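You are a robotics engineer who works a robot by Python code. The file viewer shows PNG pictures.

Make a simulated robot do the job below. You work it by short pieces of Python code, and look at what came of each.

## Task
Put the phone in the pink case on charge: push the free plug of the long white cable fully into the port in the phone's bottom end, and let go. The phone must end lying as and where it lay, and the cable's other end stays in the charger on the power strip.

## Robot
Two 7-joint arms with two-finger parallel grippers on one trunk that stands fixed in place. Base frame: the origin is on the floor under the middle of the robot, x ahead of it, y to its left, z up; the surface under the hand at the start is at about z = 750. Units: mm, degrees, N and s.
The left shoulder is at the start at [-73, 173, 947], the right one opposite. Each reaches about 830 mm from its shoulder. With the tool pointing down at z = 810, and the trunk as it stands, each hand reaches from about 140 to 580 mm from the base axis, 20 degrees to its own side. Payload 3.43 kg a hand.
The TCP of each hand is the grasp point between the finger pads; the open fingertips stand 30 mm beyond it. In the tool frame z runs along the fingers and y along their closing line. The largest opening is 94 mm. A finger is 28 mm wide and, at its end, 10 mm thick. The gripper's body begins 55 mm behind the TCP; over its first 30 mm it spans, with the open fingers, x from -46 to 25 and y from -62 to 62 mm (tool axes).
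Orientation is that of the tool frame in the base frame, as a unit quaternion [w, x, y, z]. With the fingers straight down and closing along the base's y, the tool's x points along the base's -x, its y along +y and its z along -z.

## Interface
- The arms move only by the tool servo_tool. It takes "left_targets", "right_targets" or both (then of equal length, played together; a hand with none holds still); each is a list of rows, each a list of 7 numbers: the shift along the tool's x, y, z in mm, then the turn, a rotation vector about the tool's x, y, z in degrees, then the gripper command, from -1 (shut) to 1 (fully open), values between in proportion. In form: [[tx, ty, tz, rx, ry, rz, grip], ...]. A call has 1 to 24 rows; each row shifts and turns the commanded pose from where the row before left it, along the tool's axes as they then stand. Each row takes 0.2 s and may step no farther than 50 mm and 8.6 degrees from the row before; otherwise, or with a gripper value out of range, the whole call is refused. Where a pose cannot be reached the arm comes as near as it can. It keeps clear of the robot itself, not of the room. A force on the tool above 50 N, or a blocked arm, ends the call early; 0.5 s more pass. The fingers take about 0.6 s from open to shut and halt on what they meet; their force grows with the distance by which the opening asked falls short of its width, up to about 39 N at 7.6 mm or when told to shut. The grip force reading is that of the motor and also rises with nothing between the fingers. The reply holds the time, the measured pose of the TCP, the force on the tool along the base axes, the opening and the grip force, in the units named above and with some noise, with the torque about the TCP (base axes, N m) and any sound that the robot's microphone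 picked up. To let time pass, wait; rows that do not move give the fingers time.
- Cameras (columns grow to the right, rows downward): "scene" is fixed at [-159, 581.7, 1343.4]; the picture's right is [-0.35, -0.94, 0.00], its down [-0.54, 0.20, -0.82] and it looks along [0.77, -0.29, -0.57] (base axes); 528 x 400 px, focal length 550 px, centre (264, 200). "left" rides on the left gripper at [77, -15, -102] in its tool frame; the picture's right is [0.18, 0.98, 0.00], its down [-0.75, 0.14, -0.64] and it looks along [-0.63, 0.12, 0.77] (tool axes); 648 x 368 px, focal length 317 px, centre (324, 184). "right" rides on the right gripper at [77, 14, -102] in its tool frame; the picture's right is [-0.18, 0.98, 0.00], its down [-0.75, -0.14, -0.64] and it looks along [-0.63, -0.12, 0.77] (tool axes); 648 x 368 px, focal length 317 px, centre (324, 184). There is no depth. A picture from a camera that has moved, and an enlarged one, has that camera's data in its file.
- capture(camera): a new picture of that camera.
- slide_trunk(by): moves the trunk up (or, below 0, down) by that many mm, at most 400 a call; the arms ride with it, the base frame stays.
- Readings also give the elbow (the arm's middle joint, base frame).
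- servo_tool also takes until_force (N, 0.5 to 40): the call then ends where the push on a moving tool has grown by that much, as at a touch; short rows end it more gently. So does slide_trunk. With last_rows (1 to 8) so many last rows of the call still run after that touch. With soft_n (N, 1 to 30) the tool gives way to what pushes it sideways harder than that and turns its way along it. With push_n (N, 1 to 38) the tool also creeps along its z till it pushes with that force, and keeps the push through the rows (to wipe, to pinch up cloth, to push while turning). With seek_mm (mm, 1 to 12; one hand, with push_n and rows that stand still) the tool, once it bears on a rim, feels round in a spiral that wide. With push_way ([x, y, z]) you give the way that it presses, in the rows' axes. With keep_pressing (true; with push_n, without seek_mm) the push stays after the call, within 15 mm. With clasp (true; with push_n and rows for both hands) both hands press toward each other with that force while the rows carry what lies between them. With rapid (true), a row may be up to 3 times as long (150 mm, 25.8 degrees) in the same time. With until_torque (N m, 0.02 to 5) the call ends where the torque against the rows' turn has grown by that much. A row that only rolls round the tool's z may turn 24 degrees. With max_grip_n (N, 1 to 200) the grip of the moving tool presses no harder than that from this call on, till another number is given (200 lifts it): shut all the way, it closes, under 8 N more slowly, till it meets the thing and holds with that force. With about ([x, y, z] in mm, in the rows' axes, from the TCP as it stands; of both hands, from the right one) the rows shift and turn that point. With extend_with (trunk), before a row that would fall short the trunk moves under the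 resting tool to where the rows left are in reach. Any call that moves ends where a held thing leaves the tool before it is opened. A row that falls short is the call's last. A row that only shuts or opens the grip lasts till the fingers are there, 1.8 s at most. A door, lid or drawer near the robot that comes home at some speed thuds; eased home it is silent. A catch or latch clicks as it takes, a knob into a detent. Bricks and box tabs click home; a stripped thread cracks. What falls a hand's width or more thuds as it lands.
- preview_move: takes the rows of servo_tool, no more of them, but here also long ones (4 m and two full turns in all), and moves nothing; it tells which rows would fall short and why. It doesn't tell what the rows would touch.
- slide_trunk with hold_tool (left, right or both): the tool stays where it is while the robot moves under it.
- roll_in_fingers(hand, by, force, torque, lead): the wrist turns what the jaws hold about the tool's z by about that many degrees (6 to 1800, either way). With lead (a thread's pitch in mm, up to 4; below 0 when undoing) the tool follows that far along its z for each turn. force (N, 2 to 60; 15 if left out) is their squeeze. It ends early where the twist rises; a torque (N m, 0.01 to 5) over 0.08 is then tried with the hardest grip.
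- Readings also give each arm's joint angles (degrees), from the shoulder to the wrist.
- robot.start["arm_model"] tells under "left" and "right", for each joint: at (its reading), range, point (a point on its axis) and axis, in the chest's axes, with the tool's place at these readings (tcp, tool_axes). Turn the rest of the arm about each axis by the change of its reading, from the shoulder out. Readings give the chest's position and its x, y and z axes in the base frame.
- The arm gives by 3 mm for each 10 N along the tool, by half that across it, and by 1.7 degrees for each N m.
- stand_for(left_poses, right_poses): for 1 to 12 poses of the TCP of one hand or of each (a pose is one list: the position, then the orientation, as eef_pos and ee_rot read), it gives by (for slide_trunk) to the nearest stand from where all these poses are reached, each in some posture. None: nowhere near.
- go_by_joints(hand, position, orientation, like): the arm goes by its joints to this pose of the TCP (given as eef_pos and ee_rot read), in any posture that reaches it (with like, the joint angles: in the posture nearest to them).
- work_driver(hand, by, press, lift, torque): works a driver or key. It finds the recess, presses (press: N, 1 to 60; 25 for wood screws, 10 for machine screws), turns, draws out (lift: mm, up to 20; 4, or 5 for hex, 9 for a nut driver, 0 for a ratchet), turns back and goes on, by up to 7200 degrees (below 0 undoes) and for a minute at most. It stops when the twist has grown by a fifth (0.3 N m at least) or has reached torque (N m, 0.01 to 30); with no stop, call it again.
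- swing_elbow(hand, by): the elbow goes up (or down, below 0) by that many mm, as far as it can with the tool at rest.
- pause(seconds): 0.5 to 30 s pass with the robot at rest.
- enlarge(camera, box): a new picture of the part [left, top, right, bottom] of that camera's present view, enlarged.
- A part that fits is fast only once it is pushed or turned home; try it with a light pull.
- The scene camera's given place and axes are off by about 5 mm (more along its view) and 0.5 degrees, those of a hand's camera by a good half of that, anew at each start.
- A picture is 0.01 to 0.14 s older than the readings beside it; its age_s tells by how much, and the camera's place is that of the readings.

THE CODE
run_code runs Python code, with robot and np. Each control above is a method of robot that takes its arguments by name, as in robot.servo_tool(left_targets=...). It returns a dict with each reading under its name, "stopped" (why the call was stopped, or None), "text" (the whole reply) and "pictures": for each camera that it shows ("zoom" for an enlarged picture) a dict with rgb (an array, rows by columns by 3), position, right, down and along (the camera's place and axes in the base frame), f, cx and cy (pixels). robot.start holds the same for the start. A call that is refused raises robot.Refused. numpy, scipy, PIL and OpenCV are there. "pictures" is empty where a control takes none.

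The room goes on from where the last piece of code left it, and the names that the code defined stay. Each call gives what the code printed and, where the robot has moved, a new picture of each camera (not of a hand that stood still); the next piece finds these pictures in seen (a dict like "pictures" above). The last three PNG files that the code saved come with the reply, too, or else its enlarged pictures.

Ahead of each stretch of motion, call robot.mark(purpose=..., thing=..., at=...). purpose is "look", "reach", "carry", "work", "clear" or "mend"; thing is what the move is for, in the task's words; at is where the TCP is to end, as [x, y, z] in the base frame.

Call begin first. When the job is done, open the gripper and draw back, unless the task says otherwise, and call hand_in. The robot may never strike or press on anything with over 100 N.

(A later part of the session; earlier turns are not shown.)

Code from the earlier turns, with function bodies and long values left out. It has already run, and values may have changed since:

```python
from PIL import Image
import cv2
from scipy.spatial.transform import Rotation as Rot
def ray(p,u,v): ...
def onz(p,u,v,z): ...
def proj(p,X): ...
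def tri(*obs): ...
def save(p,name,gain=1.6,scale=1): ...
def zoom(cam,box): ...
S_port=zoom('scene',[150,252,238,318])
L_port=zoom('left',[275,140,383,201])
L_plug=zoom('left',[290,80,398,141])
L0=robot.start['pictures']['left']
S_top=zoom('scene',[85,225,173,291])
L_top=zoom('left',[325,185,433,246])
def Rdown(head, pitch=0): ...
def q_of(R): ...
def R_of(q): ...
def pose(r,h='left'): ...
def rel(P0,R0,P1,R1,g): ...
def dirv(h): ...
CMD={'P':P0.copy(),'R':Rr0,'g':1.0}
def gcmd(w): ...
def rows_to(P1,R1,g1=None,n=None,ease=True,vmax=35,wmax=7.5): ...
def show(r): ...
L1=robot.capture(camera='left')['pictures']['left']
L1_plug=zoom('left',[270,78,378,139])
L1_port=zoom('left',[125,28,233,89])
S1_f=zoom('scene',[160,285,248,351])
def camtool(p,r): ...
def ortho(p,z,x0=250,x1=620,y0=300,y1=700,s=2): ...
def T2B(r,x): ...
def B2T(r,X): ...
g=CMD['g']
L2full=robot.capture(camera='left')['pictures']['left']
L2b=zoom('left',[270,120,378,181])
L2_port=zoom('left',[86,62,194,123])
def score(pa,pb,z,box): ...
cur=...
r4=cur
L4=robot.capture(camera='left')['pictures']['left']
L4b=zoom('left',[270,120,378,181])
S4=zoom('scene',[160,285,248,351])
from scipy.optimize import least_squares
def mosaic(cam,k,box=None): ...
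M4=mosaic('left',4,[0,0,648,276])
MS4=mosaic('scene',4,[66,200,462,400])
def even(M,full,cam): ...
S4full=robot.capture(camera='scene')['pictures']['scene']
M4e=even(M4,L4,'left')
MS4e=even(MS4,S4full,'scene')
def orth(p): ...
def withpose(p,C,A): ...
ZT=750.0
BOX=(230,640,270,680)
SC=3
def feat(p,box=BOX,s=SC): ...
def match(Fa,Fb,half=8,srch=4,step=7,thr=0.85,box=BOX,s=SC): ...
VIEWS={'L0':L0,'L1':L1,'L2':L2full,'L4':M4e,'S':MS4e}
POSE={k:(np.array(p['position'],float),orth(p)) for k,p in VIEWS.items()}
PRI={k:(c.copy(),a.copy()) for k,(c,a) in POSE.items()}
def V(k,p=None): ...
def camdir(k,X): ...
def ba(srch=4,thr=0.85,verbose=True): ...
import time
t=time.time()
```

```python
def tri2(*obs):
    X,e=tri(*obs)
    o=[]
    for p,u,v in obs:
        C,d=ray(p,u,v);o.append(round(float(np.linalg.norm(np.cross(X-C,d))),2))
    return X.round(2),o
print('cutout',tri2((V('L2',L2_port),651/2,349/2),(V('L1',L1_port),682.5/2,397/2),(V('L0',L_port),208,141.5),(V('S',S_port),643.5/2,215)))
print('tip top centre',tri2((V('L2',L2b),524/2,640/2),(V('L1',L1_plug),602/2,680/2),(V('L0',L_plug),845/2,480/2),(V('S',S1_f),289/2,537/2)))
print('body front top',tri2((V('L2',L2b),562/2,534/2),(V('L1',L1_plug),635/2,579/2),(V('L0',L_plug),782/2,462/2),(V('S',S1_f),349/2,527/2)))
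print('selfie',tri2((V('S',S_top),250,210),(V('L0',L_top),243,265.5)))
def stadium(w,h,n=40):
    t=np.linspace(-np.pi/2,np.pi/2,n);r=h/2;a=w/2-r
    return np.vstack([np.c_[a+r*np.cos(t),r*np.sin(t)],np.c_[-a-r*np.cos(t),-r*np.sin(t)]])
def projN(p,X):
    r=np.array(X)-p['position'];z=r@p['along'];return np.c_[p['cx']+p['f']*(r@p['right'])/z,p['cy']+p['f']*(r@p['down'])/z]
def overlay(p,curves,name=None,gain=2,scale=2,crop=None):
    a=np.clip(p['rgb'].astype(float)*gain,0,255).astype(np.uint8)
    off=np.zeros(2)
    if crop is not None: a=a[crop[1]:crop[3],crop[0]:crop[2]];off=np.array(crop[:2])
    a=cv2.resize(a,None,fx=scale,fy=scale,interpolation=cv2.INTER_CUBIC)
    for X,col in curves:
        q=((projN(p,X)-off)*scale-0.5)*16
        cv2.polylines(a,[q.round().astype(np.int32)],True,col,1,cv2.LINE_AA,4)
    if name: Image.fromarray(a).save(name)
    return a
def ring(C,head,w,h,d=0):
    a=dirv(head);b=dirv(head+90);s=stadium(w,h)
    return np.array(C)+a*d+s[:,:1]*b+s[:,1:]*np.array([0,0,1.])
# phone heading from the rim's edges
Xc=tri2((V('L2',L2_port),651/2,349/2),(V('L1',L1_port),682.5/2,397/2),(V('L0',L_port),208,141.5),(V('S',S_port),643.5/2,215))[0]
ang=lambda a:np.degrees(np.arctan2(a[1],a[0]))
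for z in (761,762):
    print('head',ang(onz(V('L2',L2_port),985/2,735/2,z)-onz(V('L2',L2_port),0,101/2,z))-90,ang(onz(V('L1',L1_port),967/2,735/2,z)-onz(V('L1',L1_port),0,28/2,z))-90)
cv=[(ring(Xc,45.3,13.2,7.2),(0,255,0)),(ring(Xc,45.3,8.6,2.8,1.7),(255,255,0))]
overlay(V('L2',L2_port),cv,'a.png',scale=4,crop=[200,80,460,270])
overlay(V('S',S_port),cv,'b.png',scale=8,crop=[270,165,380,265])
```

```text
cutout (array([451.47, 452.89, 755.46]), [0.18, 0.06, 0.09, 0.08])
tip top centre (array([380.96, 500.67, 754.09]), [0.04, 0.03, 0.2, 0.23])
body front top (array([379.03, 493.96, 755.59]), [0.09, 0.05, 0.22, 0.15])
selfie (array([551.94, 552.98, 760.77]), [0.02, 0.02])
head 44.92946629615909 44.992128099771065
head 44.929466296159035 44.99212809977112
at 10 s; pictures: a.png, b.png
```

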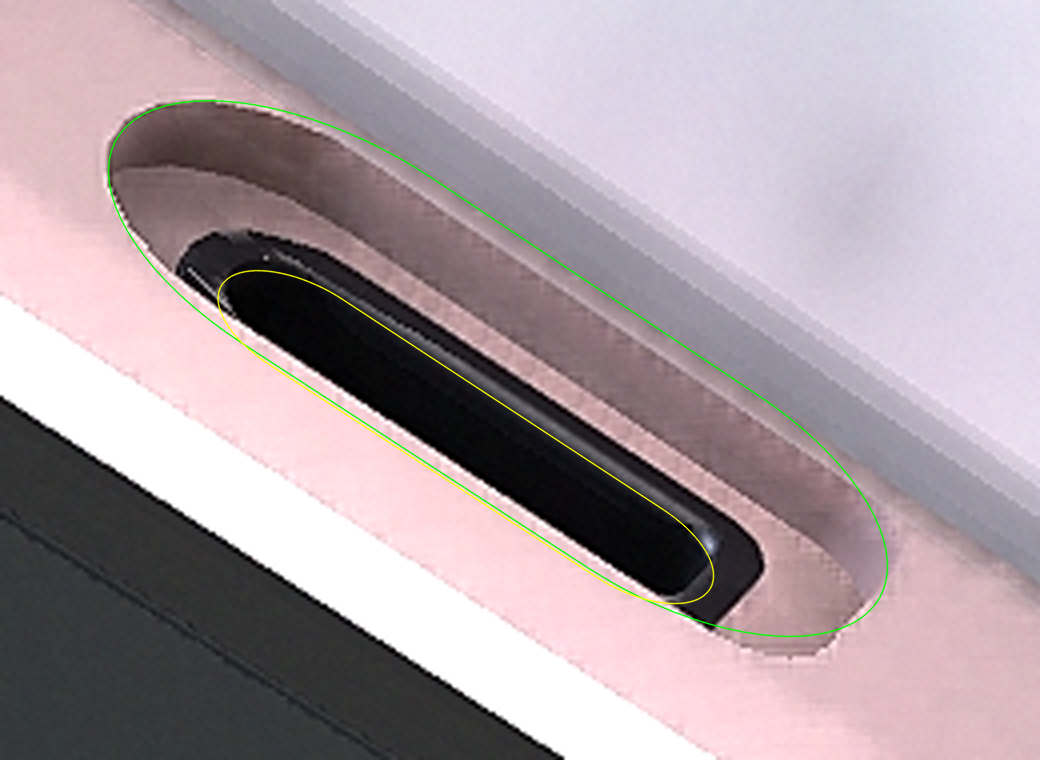

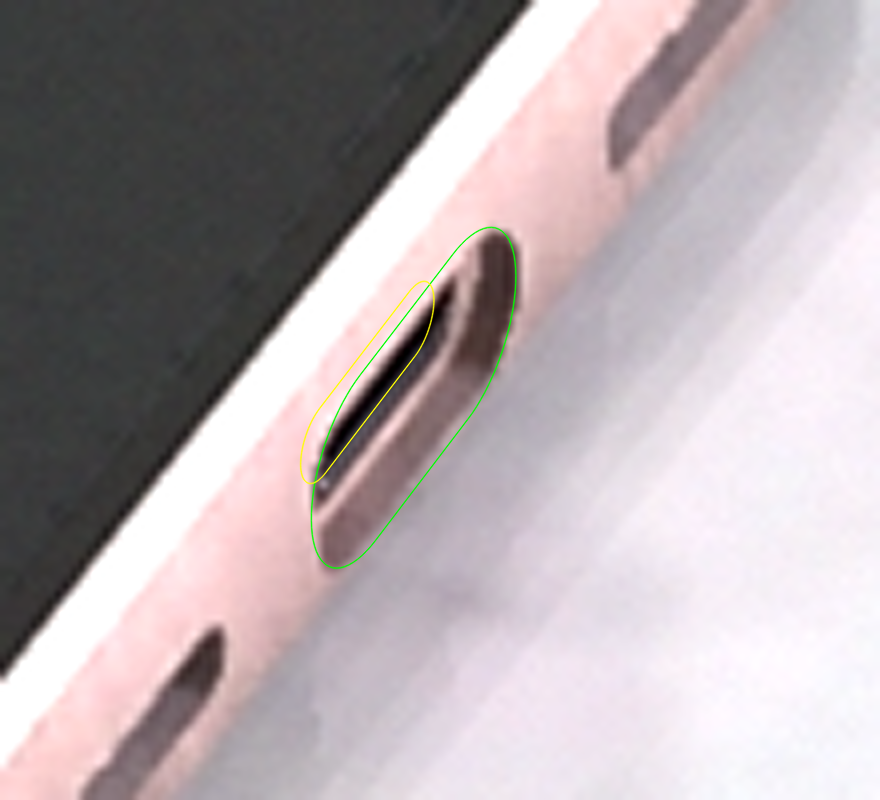

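```python
def rectify(p,O,e1,e2,r1,r2,s=60,gain=2,grid=1):
    a=np.arange(r1[0],r1[1],1/s);b=np.arange(r2[1],r2[0],-1/s);A,B=np.meshgrid(a,b)
    X=np.array(O)+A[...,None]*e1+B[...,None]*e2;q=projN(p,X.reshape(-1,3)).reshape(A.shape+(2,))-0.5
    im=np.clip(cv2.remap(p['rgb'].astype(np.float32),q[...,0].astype(np.float32),q[...,1].astype(np.float32),cv2.INTER_CUBIC)*gain,0,255).astype(np.uint8)
    if grid:
        for x in np.arange(np.ceil(r1[0]/grid)*grid,r1[1],grid):
            for y in np.arange(np.ceil(r2[0]/grid)*grid,r2[1],grid):
                cv2.circle(im,(int(round((x-r1[0])*s)),int(round((r2[1]-y)*s))),2,(255,0,0) if (abs(x)<1e-6 or abs(y)<1e-6) else (0,200,0),-1)
    return im
HP=45.0;ez=np.array([0,0,1.]);aP=dirv(HP);bP=dirv(HP+90)
ims=[]
for d in (0,1.5):
    ims.append(np.hstack([rectify(V(k,p),Xc+aP*d,-bP,ez,(-8,8),(-6,6),s=30) for k,p in (('L2',L2_port),('L1',L1_port),('S',S_port))]))
Image.fromarray(np.vstack(ims)).save('a.png')
```

```text
at 10 s; pictures: a.png
```

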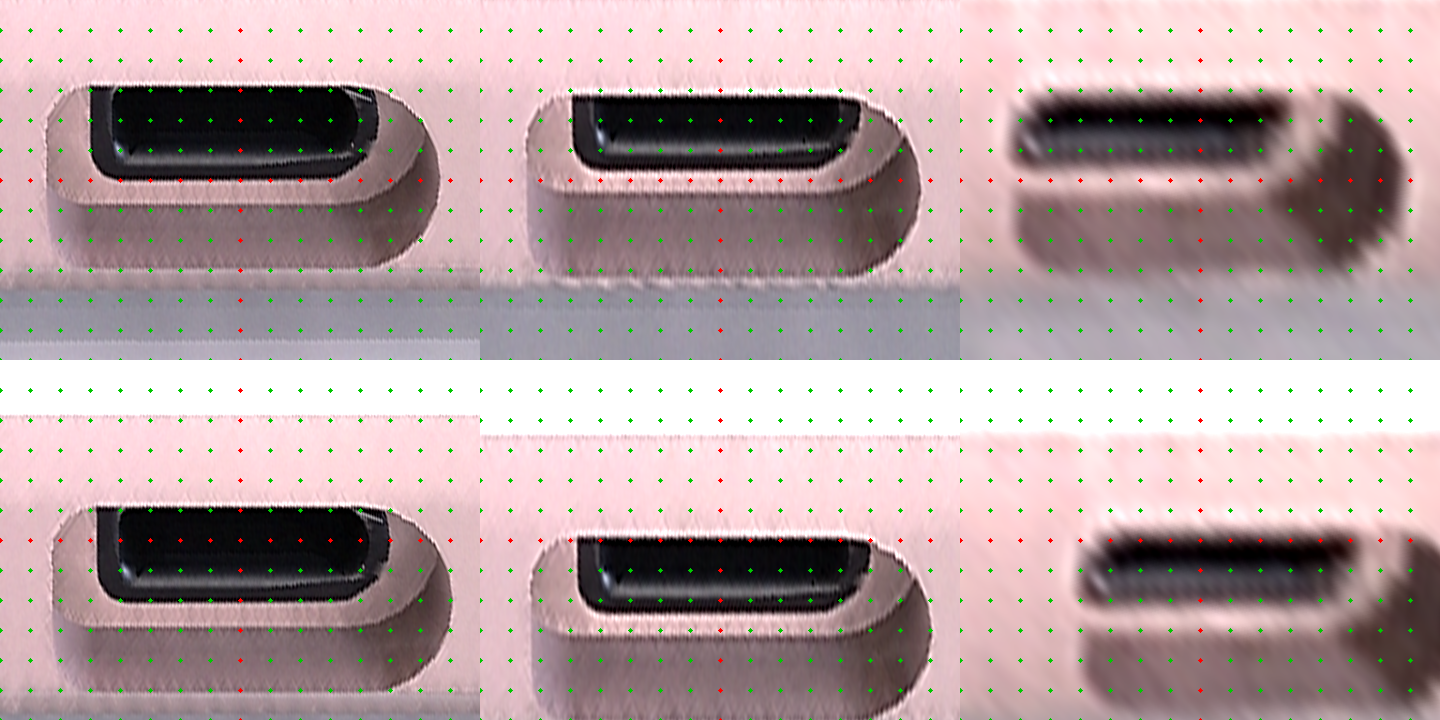

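```python
def rrect(w,h,r,n=8):
    o=[]
    for sx,sy,a0 in ((1,1,0),(-1,1,90),(-1,-1,180),(1,-1,270)):
        t=np.radians(a0+np.linspace(0,90,n));o.append(np.c_[sx*(w/2-r)+r*np.cos(t),sy*(h/2-r)+r*np.sin(t)])
    return np.vstack(o)
def plugcurves(tip,head,pitch=0,roll=0,bw=10.6,bh=5.6,tl=6.65,bl=18.2):
    R=Rot.from_euler('ZYX',[head,-pitch,roll],degrees=True);cs=[]
    for d,s,col in ((0,rrect(8.25,2.4,1.15),(255,0,0)),(-tl,rrect(8.25,2.4,1.15),(255,0,0)),(-tl-0.3,rrect(bw,bh,2.4),(0,255,0)),(-tl-bl+0.5,rrect(bw,bh,2.4),(0,255,0))):
        cs.append((np.array(tip)+R.apply(np.c_[np.full(len(s),d),s]),col))
    return cs
tip0=np.array([380.96,500.67,752.85]);cs=plugcurves(tip0,77.3)
a=overlay(V('L2',L2b),cs,scale=2,crop=[190,0,420,368],gain=2.2)
b=overlay(V('L1',L1_plug),cs,scale=2,crop=[230,0,430,368])
c=overlay(V('L4',L4b),cs,scale=2,crop=[230,0,430,368],gain=3)
Image.fromarray(np.hstack([a,b,c])).save('a.png')
a=overlay(V('S',S1_f),cs,scale=7,crop=[130,230,280,300]);b=overlay(V('S',S4),cs,scale=7,crop=[130,230,280,300])
Image.fromarray(np.vstack([a,b])).save('b.png')
overlay(V('L0',L_plug),cs,'c.png',scale=6,crop=[270,145,450,275])
```

```text
at 10 s; pictures: a.png, b.png, c.png
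```

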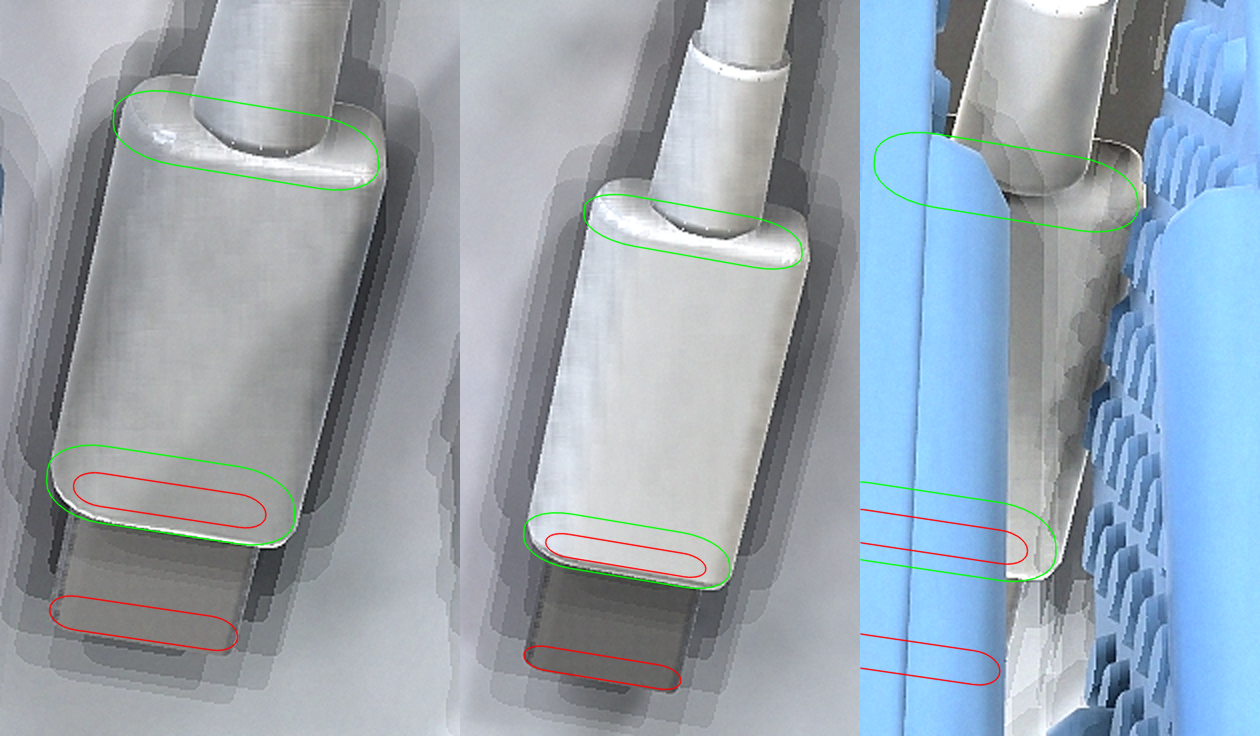

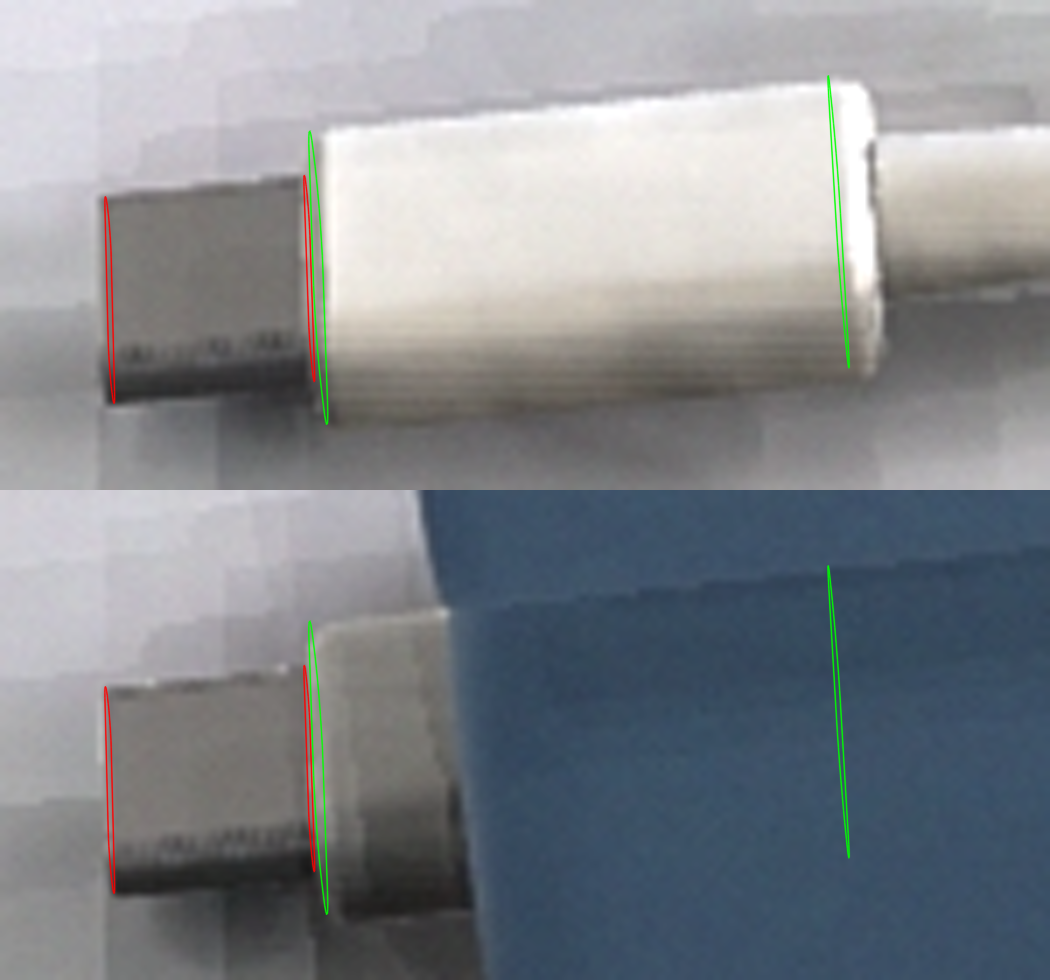

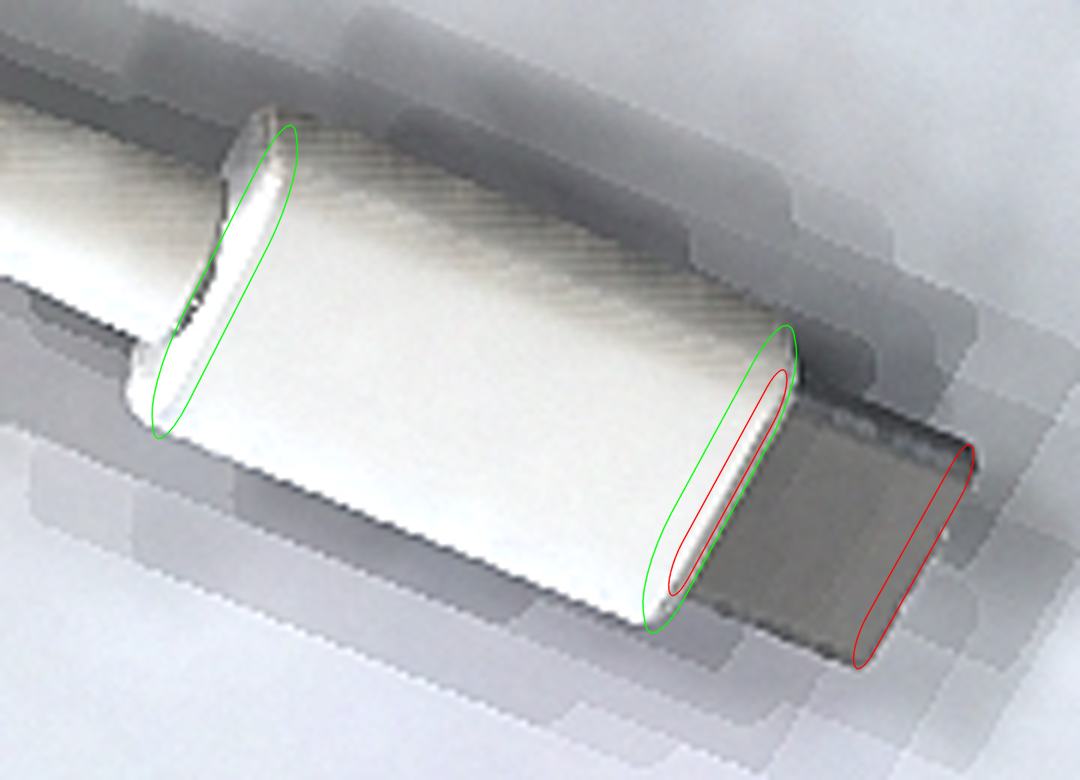

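```python
tip4=np.array([380.96,500.67,752.85]);head4=76.8
Rt=Rdown(77.5);TIP=np.array([-25.9,0,27.1])
CMD.update(P=tip4-Rt.apply(TIP),R=Rt,g=-1.0)
C4,A4=POSE['L4']
tipcam=A4@(tip4-C4);Rplugcam=A4@Rot.from_euler('z',head4,degrees=True).as_matrix()
mouth=Xc+1.5*aP;mouth[2]=755.45
end=mouth-6.5*aP
B=[tip4,tip4+[4,-4,16],end-16*aP+[0,0,3],end]
n=12;rows=[];Pp,Rp=CMD['P'],CMD['R']
for i in range(1,n+1):
    t=i/n;s=t*t*(3-2*t)
    X=(1-s)**3*B[0]+3*s*(1-s)**2*B[1]+3*s*s*(1-s)*B[2]+s**3*B[3]
    R=Rdown(77.5+(HP-head4)*s);P=X-R.apply(TIP)
    rows.append(rel(Pp,Rp,P,R,-1.0));Pp,Rp=P,R
CMD.update(P=Pp,R=Rp)
print(robot.preview_move(left_targets=rows)['text'])
robot.mark(purpose='carry',thing='free plug of the white cable',at=[float(x) for x in Pp])
cur=robot.servo_tool(left_targets=rows);show(cur);r5=cur
L5=robot.capture(camera='left')['pictures']['left']
L5b=zoom('left',[270,130,378,191]);S5=zoom('scene',[165,255,253,321])
save(L5b,'a.png',2.6,2);save(S5,'b.png',1.8,2)
```

```text
every row is in reach
t 12.7 stopped None P [429.  430.  784.7] head 45.80 z [-0.0037 -0.0016 -1.    ] F [0.8, -0.2, -0.1] M [-0.01, 0.0, -0.01] w 9.6 gf 38.9 | cmd [429.85 430.82 782.55]
at 13 s; pictures: scene, left, a.png, b.png
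```

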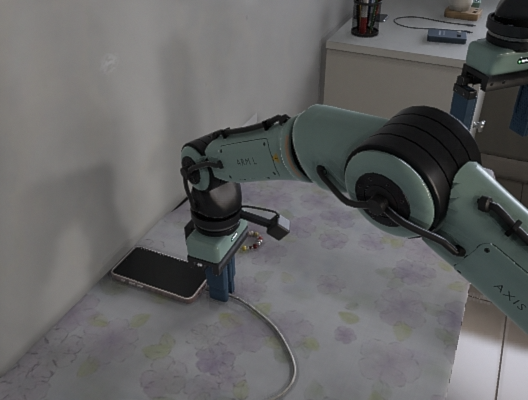

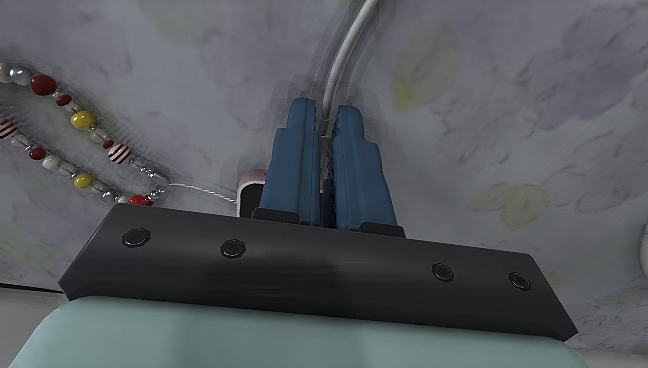

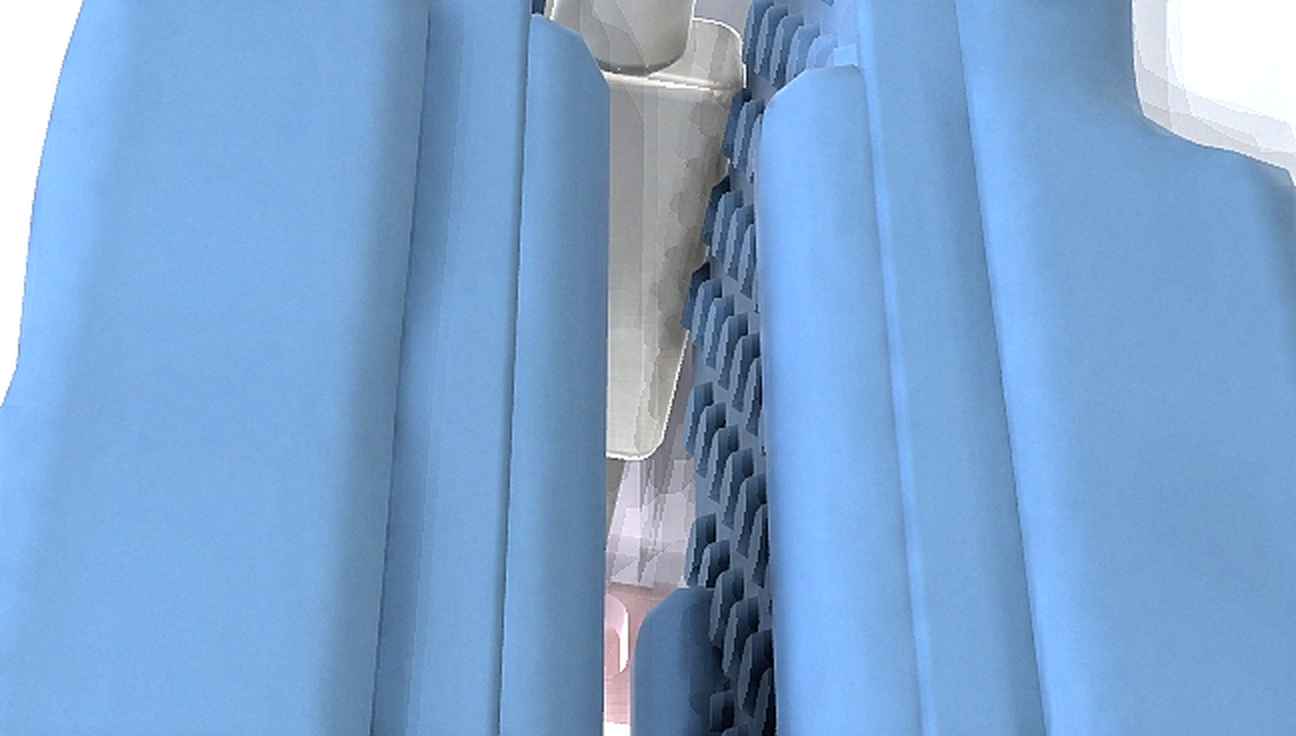

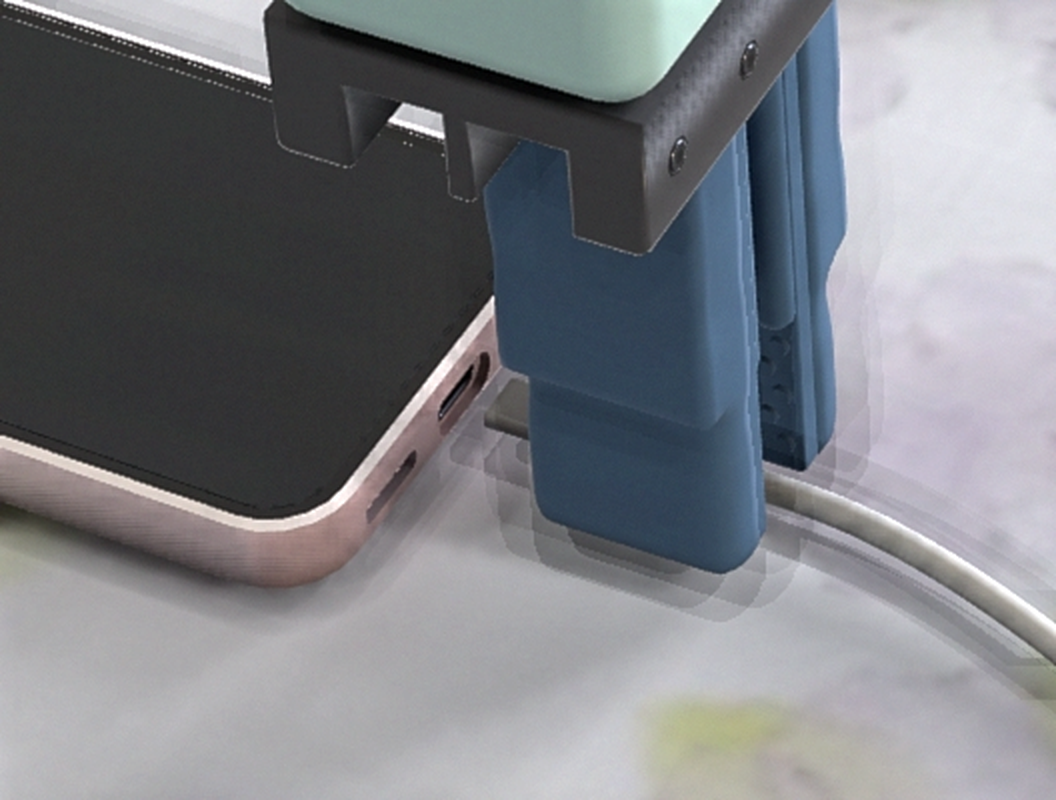

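```python
M5e=even(mosaic('left',4,[0,0,648,276]),L5,'left')
VIEWS['L5']=M5e;POSE['L5']=(np.array(M5e['position'],float),orth(M5e));PRI['L5']=(POSE['L5'][0].copy(),POSE['L5'][1].copy())
S5full=robot.capture(camera='scene')['pictures']['scene']
ba(srch=6,verbose=False);ba(srch=2)
Xc=tri2((V('L2',L2_port),651/2,349/2),(V('L1',L1_port),682.5/2,397/2),(V('L0',L_port),208,141.5),(V('S',S_port),643.5/2,215))[0]
tt=tri2((V('L2',L2b),524/2,640/2),(V('L1',L1_plug),602/2,680/2),(V('L0',L_plug),845/2,480/2),(V('S',S1_f),289/2,537/2))[0]
print(Xc,tt)
tip4=tt-[0,0,1.24];C4,A4=POSE['L4'];tipcam=A4@(tip4-C4);Rplugcam=A4@Rot.from_euler('z',head4,degrees=True).as_matrix()
mouth=Xc+1.5*aP
def plugpose(k):
    C,A=POSE[k];t=C+A.T@tipcam;e=Rot.from_matrix(A.T@Rplugcam).as_euler('ZYX',degrees=True);d=t-mouth
    print(k,'tip',t.round(2),'rel (along,left,up)',np.round([d@aP,d@bP,d[2]],2),'head,pitch(down+),roll',e.round(2));return t,e
t5,e5=plugpose('L5')
cs=plugcurves(t5,e5[0],-e5[1],e5[2])+[(mouth+np.c_[rrect(13,6.1,2.6)[:,:1]*bP+rrect(13,6.1,2.6)[:,1:]*ez]-1.5*aP,(0,255,255)),(ring(mouth,HP,8.5,2.6),(255,255,0))]
overlay(V('S',S5),cs,'a.png',scale=9,crop=[200,160,310,245])
overlay(V('L5',L5b),cs,'b.png',scale=4,crop=[180,170,400,368],gain=2.4)
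```

```text
[('L0', 'L1', 29, 0.056), ('L0', 'L2', 16, 0.052), ('L0', 'L4', 21, 0.07), ('L0', 'S', 279, 0.071), ('L0', 'L5', 80, 0.082), ('L1', 'L2', 35, 0.044), ('L1', 'L4', 40, 0.051), ('L1', 'S', 43, 0.054), ('L1', 'L5', 26, 0.063), ('L2', 'L4', 55, 0.045), ('L2', 'S', 41, 0.043), ('L2', 'L5', 9, 0.063), ('L4', 'S', 104, 0.04), ('L4', 'L5', 40, 0.056), ('S', 'L5', 156, 0.053)]
mount [ 0.74  1.63  0.79  0.13  0.05  0.14 -0.35]
L0 [ 214.71  426.23 1080.95] [1.81 0.83 0.35] [0.13 0.03 0.23]
L1 [375.83 398.78 925.06] [-1.17  0.98  0.86] [0.11 0.09 0.13]
L2 [372.79 400.19 884.39] [-0.21  2.09  0.09] [0.15 0.02 0.13]
L4 [371.95 398.23 884.16] [-0.65  2.33  0.86] [0.14 0.06 0.18]
S [-156.6   579.25 1345.27] [ 2.4  -2.45  1.87] [ 0.06 -0.16  0.26]
L5 [386.36 366.93 887.64] [0.06 2.13 1.84] [0.13 0.04 0.09]
[451.85 452.6  755.47] [381.22 500.48 754.11]
L5 tip [448.03 449.   756.34] rel (along,left,up) [-6.74  0.15  0.87] head,pitch(down+),roll [45.16 -0.   -0.08]
at 13 s; pictures: a.png, b.png
```

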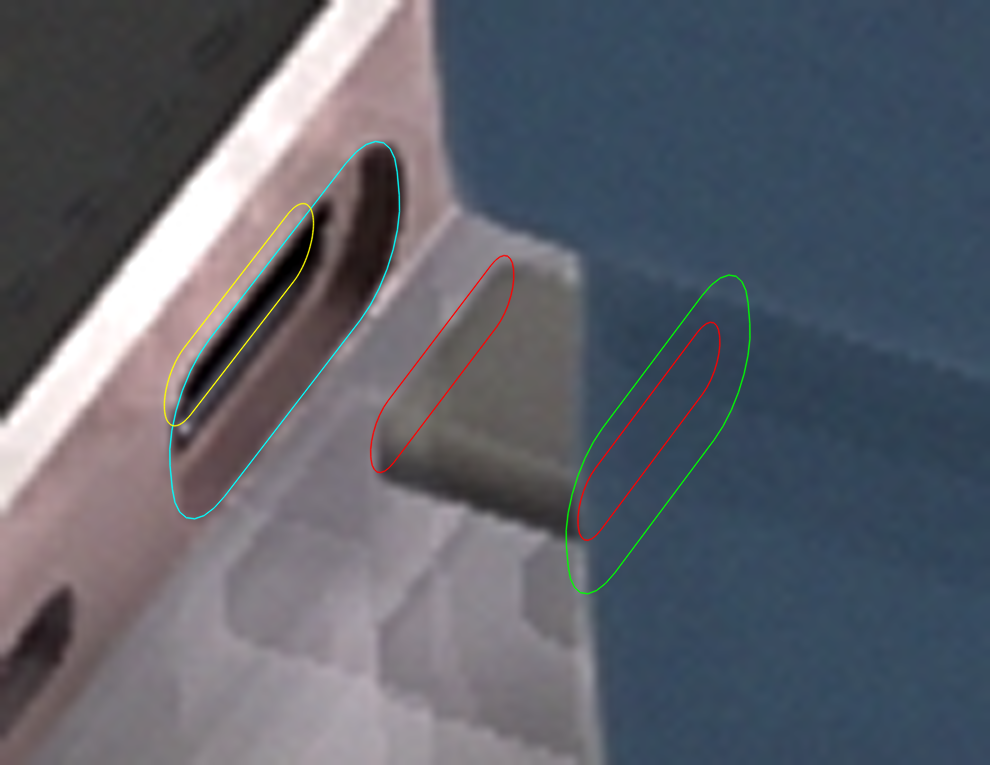

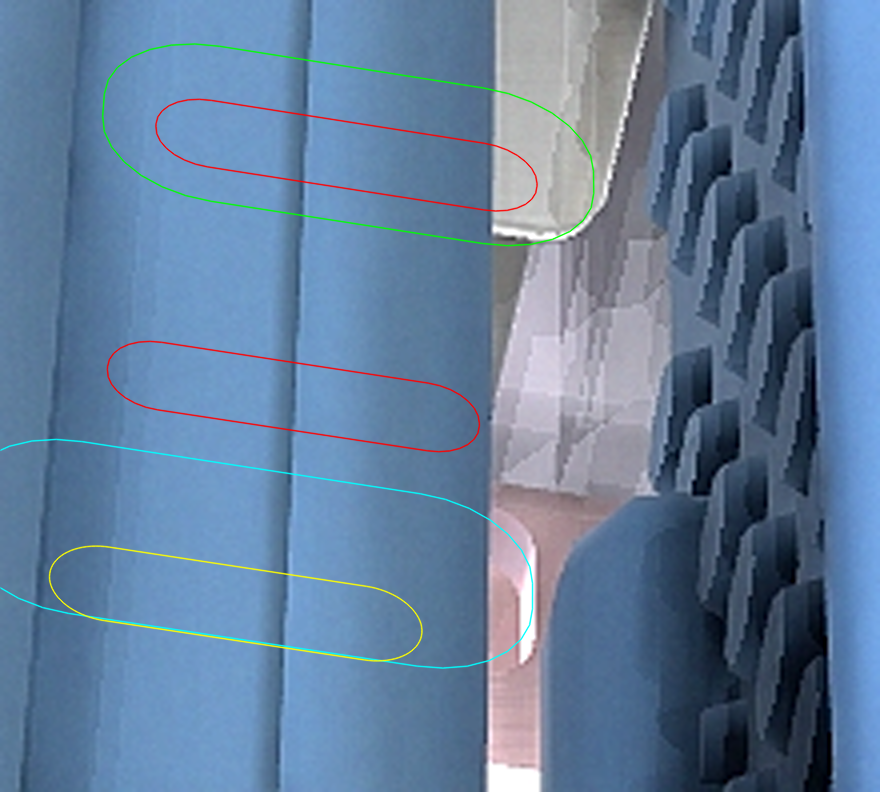

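```python
robot.mark(purpose='work',thing='free plug of the white cable into the phone port',at=[float(x) for x in CMD['P']+aP*26.5-ez*0.8])
Pa=CMD['P'].copy()
rows=rows_to(Pa+aP*2.0-bP*0.2-ez*0.8,CMD['R'],n=1)+rows_to(Pa+aP*6.0-bP*0.2-ez*0.8,CMD['R'],n=2,ease=False)
cur=robot.servo_tool(left_targets=rows);show(cur);r6=cur
def locate(k,srch=4):
    # register a new hand picture against the fixed scene and earlier views
    full=robot.capture(camera='left')['pictures']['left']
    M=even(mosaic('left',4,[0,0,648,276]),full,'left')
    XV[k]=M;POSE[k]=(np.array(M['position'],float),orth(M))
    for sr in (srch+2,2):
        Fk=feat(V(k,M));Xs=[];ds=[]
        for ref in ('S','L5'):
            m=match(FREF[ref],Fk,srch=sr)
            if m: Xs+= [x[0] for x in m];ds.append(camdir(k,[x[1] for x in m]))
        Xs=np.array(Xs);ds=np.vstack(ds);C,A=POSE[k]
        def res(x):
            A2=A@Rot.from_rotvec(x[3:]/500).as_matrix();C2=C+x[:3];w=ds@A2
            return ((C2+w*((ZT-C2[2])/w[:,2:3]))-Xs)[:,:2].ravel()
        s=least_squares(res,np.zeros(6),loss='soft_l1',f_scale=0.1)
        POSE[k]=(C+s.x[:3],A@Rot.from_rotvec(s.x[3:]/500).as_matrix())
    print('matches',len(Xs),'res',np.median(np.abs(s.fun)).round(3))
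    return plugpose(k)
XV={};FREF={k:feat(V(k)) for k in ('S','L5')}
t6,e6=locate('L6')
L6b=zoom('left',[270,130,378,191]);S6=zoom('scene',[165,255,253,321])
def curves(t,e,m): return plugcurves(t,e[0],-e[1],e[2])+[(m+np.c_[rrect(13,6.1,2.6)[:,:1]*bP+rrect(13,6.1,2.6)[:,1:]*ez]-1.5*aP,(0,255,255)),(ring(m,HP,8.5,2.6),(255,255,0))]
Image.fromarray(np.hstack([overlay(V('S',S6),[],scale=8,crop=[200,160,285,245],gain=2.4),overlay(V('S',S6),curves(t6,e6,mouth),scale=8,crop=[200,160,285,245],gain=2.4)])).save('a.png')
overlay(V('L6',L6b),curves(t6,e6,mouth),'b.png',scale=4,crop=[180,170,400,368],gain=2.4)
```

```text
t 13.6 stopped None P [433.4 433.5 784. ] head 45.80 z [-0.0037 -0.0016 -1.    ] F [-0.4, -0.9, 0.6] M [0.01, 0.01, 0.0] w 9.6 gf 38.6 | cmd [434.23 434.92 781.75]
matches 383 res 0.031
L6 tip [451.92 452.68 755.63] rel (along,left,up) [-1.4   0.01  0.16] head,pitch(down+),roll [ 4.513e+01  6.000e-02 -3.000e-02]
at 14 s; pictures: scene, left, a.png, b.png
```

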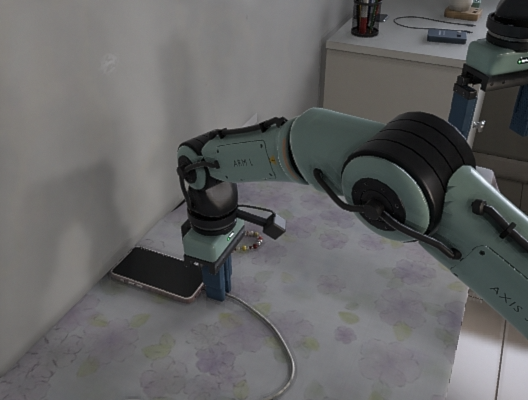

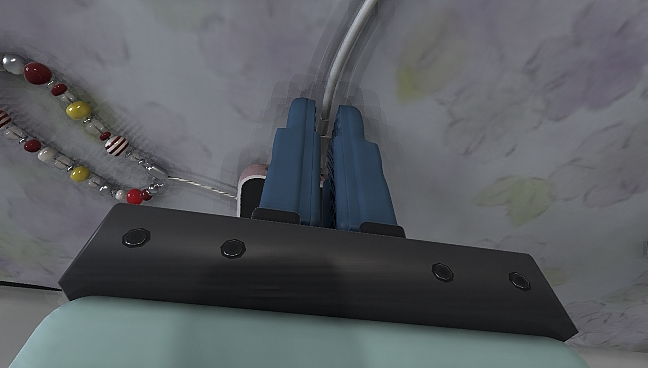

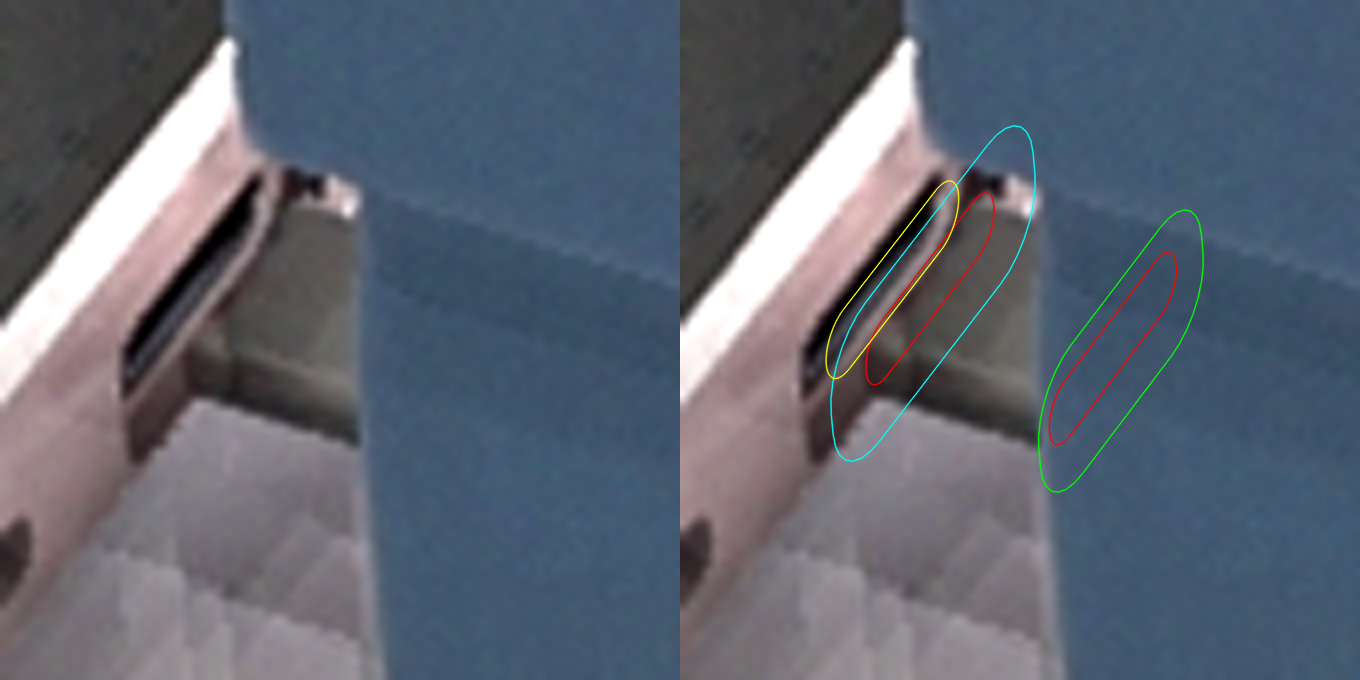

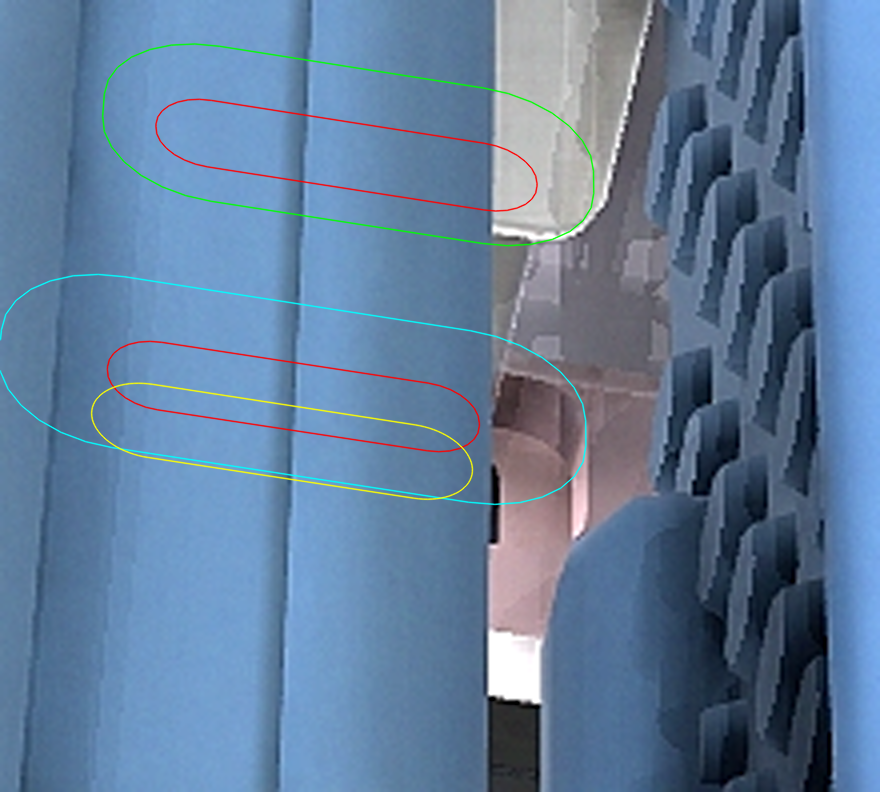

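```python
S6_top=zoom('scene',[85,225,173,291]);S6_port=zoom('scene',[150,252,238,318])
def shift(pa,pb,box,m=70):
    A=cv2.cvtColor(pa['rgb'].astype(np.float32),cv2.COLOR_RGB2GRAY);B=cv2.cvtColor(pb['rgb'].astype(np.float32),cv2.COLOR_RGB2GRAY)
    T=A[box[1]:box[3],box[0]:box[2]];r=cv2.matchTemplate(B,T,cv2.TM_CCOEFF_NORMED);_,mx,_,(a,b)=cv2.minMaxLoc(r)
    dx=(r[b,a-1]-r[b,a+1])/(2*(r[b,a-1]-2*mx+r[b,a+1]));dy=(r[b-1,a]-r[b+1,a])/(2*(r[b-1,a]-2*mx+r[b+1,a]))
    d=np.array([a+dx-box[0],b+dy-box[1]]);c=np.array([(box[0]+box[2])/2,(box[1]+box[3])/2])
    D=onz(V('S',pb),*(c+d),760)-onz(V('S',pa),*c,760)
    return round(mx,3),np.round([D@aP,D@bP],2)
print('top-left corner',shift(S_top,S6_top,[160,255,225,320]),'top-right',shift(S_top,S6_top,[285,125,360,170]),'bottom-left',shift(S_port,S6_port,[190,255,270,300]))
print('S5 vs S0',shift(S_port,S5,[190,255,270,300]))
save(S6,'a.png',2.2,2)
L6c=zoom('left',[225,150,333,211]);save(L6c,'b.png',2.4,2)
```

```text
top-left corner (0.974, array([1.  , 0.06])) top-right (0.981, array([ 1.07, -0.01])) bottom-left (0.975, array([1.11, 0.15]))
S5 vs S0 (0.986, array([-0.01, -0.  ]))
at 14 s; pictures: a.png, b.png
```

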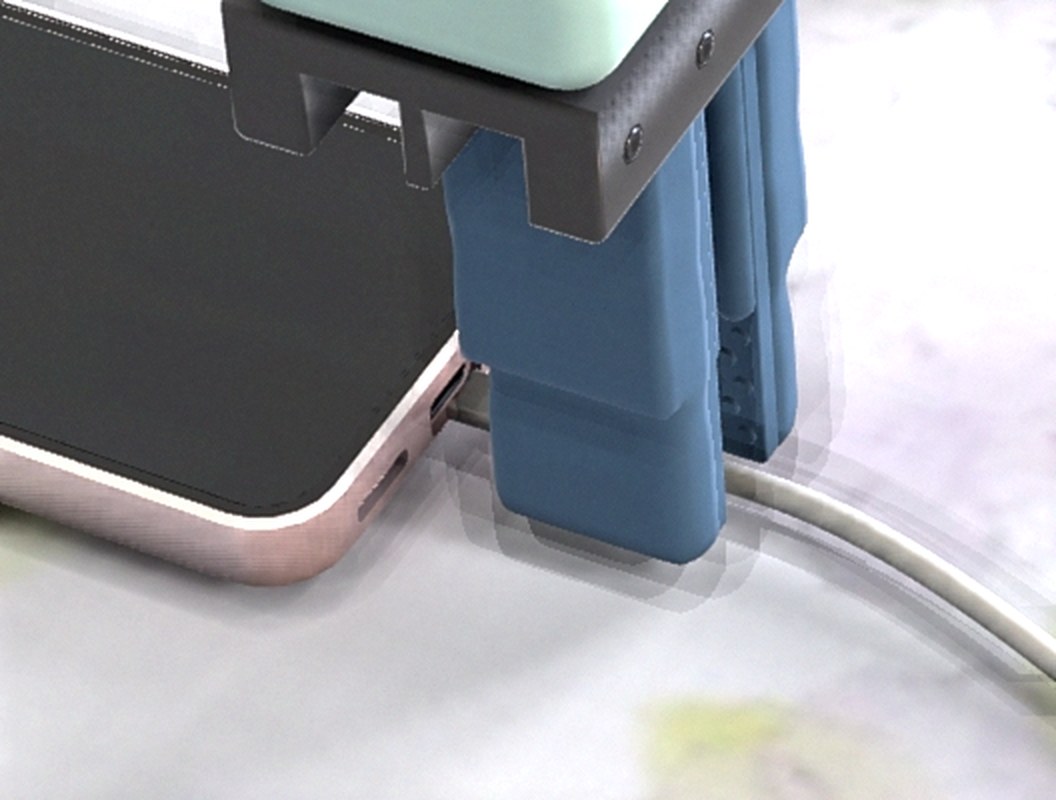

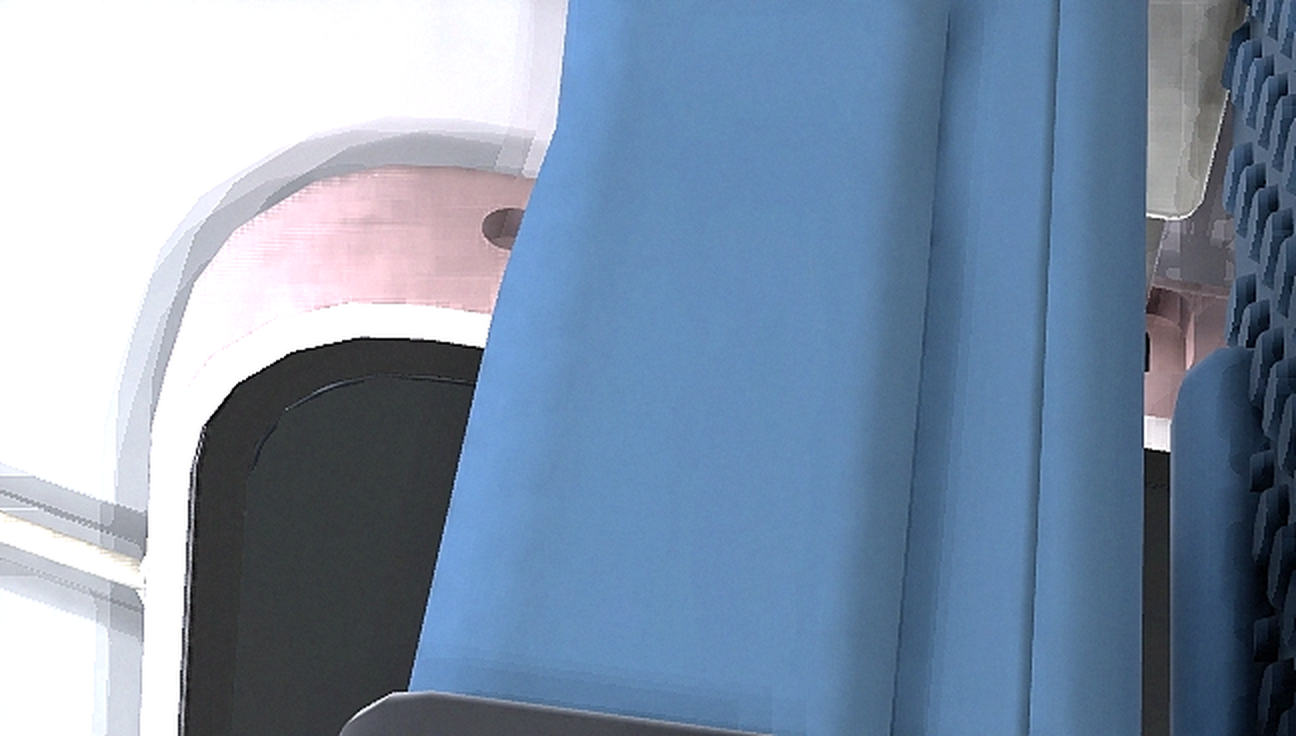

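```python
def steps(ds,up=0,left=0):
    rows=[]
    for i,d in enumerate(ds):
        rows+=rows_to(CMD['P']+aP*d+(ez*up+bP*left if i==0 else 0),CMD['R'],n=1)
    return rows
rows=steps([1.0,1.5,1.5,1.5,1.5,1.5,1.2,1.0]+[0.8]*14,up=-0.15)
cur=robot.servo_tool(left_targets=rows,until_force=6);show(cur);print(cur['text']);r7=cur
t7,e7=locate('L7')
def phone_shift():
    a=zoom('scene',[85,225,173,291]);b=zoom('scene',[150,252,238,318])
    s1=shift(S_top,a,[160,255,225,320]);s2=shift(S_top,a,[285,125,360,170]);s3=shift(S_port,b,[190,255,270,300])
    print('phone shift TL',s1,'TR',s2,'BL',s3);return a,b,s3[1]
S7_top,S7,sh=phone_shift()
L7b=zoom('left',[270,130,378,191])
m7=mouth+aP*sh[0]+bP*sh[1];d=t7-m7;print('tip rel mouth now',np.round([d@aP,d@bP,d[2]],2))
save(S7,'a.png',2.2,2);save(S7_top,'c.png',1.8,1.5)
overlay(V('L7',L7b),curves(t7,e7,m7),'b.png',scale=4,crop=[180,120,400,368],gain=2.4)
```

```text
t 16.6 stopped stopped in row 12 (left hand): the force on the tool changed by as much as was asked; the commanded pose now lies on the row's line, as far along as the tool got P [440.3 440.7 785.2] head 45.80 z [-0.0037 -0.0016 -1.    ] F [1.2, -0.8, -0.1] M [-0.01, -0.01, -0.01] w 9.6 gf 38.7 | cmd [449.72 450.4  781.6 ]
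time_s: 16.6
left_eef_pos: [440.3, 440.7, 785.2]
left_ee_rot: [-0.002, -0.389, 0.921, 0.0]
left_contact_force: [1.2, -0.8, -0.1]
left_moment: [-0.01, -0.01, -0.01]
left_width: 9.6
left_grip_force: 38.7
left_joint angles: [18.7, 41.8, -7.7, 55.5, -9.6, 65.8, 23.0]
left_elbow: [181.9, 327.9, 1078.7]
right_eef_pos: [359.5, 59.6, 1015.2]
right_ee_rot: [0.0, -0.001, 1.0, 0.001]
right_contact_force: [0.3, 0.8, 0.0]
right_moment: [0.01, 0.02, -0.06]
right_width: 94.0
right_grip_force: 0.1
right_joint angles: [-33.3, 34.0, 15.2, 64.6, -29.5, 90.3, 46.7]
right_elbow: [138.9, -142.9, 1190.5]
left joints allow a turn about the tool's z of: [210.0, -170.0]
trunk travel left (down, up): [-225.0, 110.0]
chest position: [-102.5, -0.1, 952.4]
chest axes: [[0.9847, 0.0, -0.1744], [0.0, 1.0, 0.0001], [0.1744, -0.0001, 0.9847]]
stopped in row 12 (left hand): the force on the tool changed by as much as was asked; the commanded pose now lies on the row's line, as far along as the tool got
matches 325 res 0.035
L7 tip [459.64 459.63 755.79] rel (along,left,up) [ 8.98 -0.54  0.32] head,pitch(down+),roll [ 4.513e+01 -0.000e+00 -1.000e-02]
phone shift TL (0.915, array([ 9.35, -0.48])) TR (0.95, array([ 9.59, -0.56])) BL (0.956, array([ 9.61, -0.53]))
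tip rel mouth now [-0.63 -0.01  0.32]
at 17 s; pictures: scene, left, a.png, c.png, b.png
```

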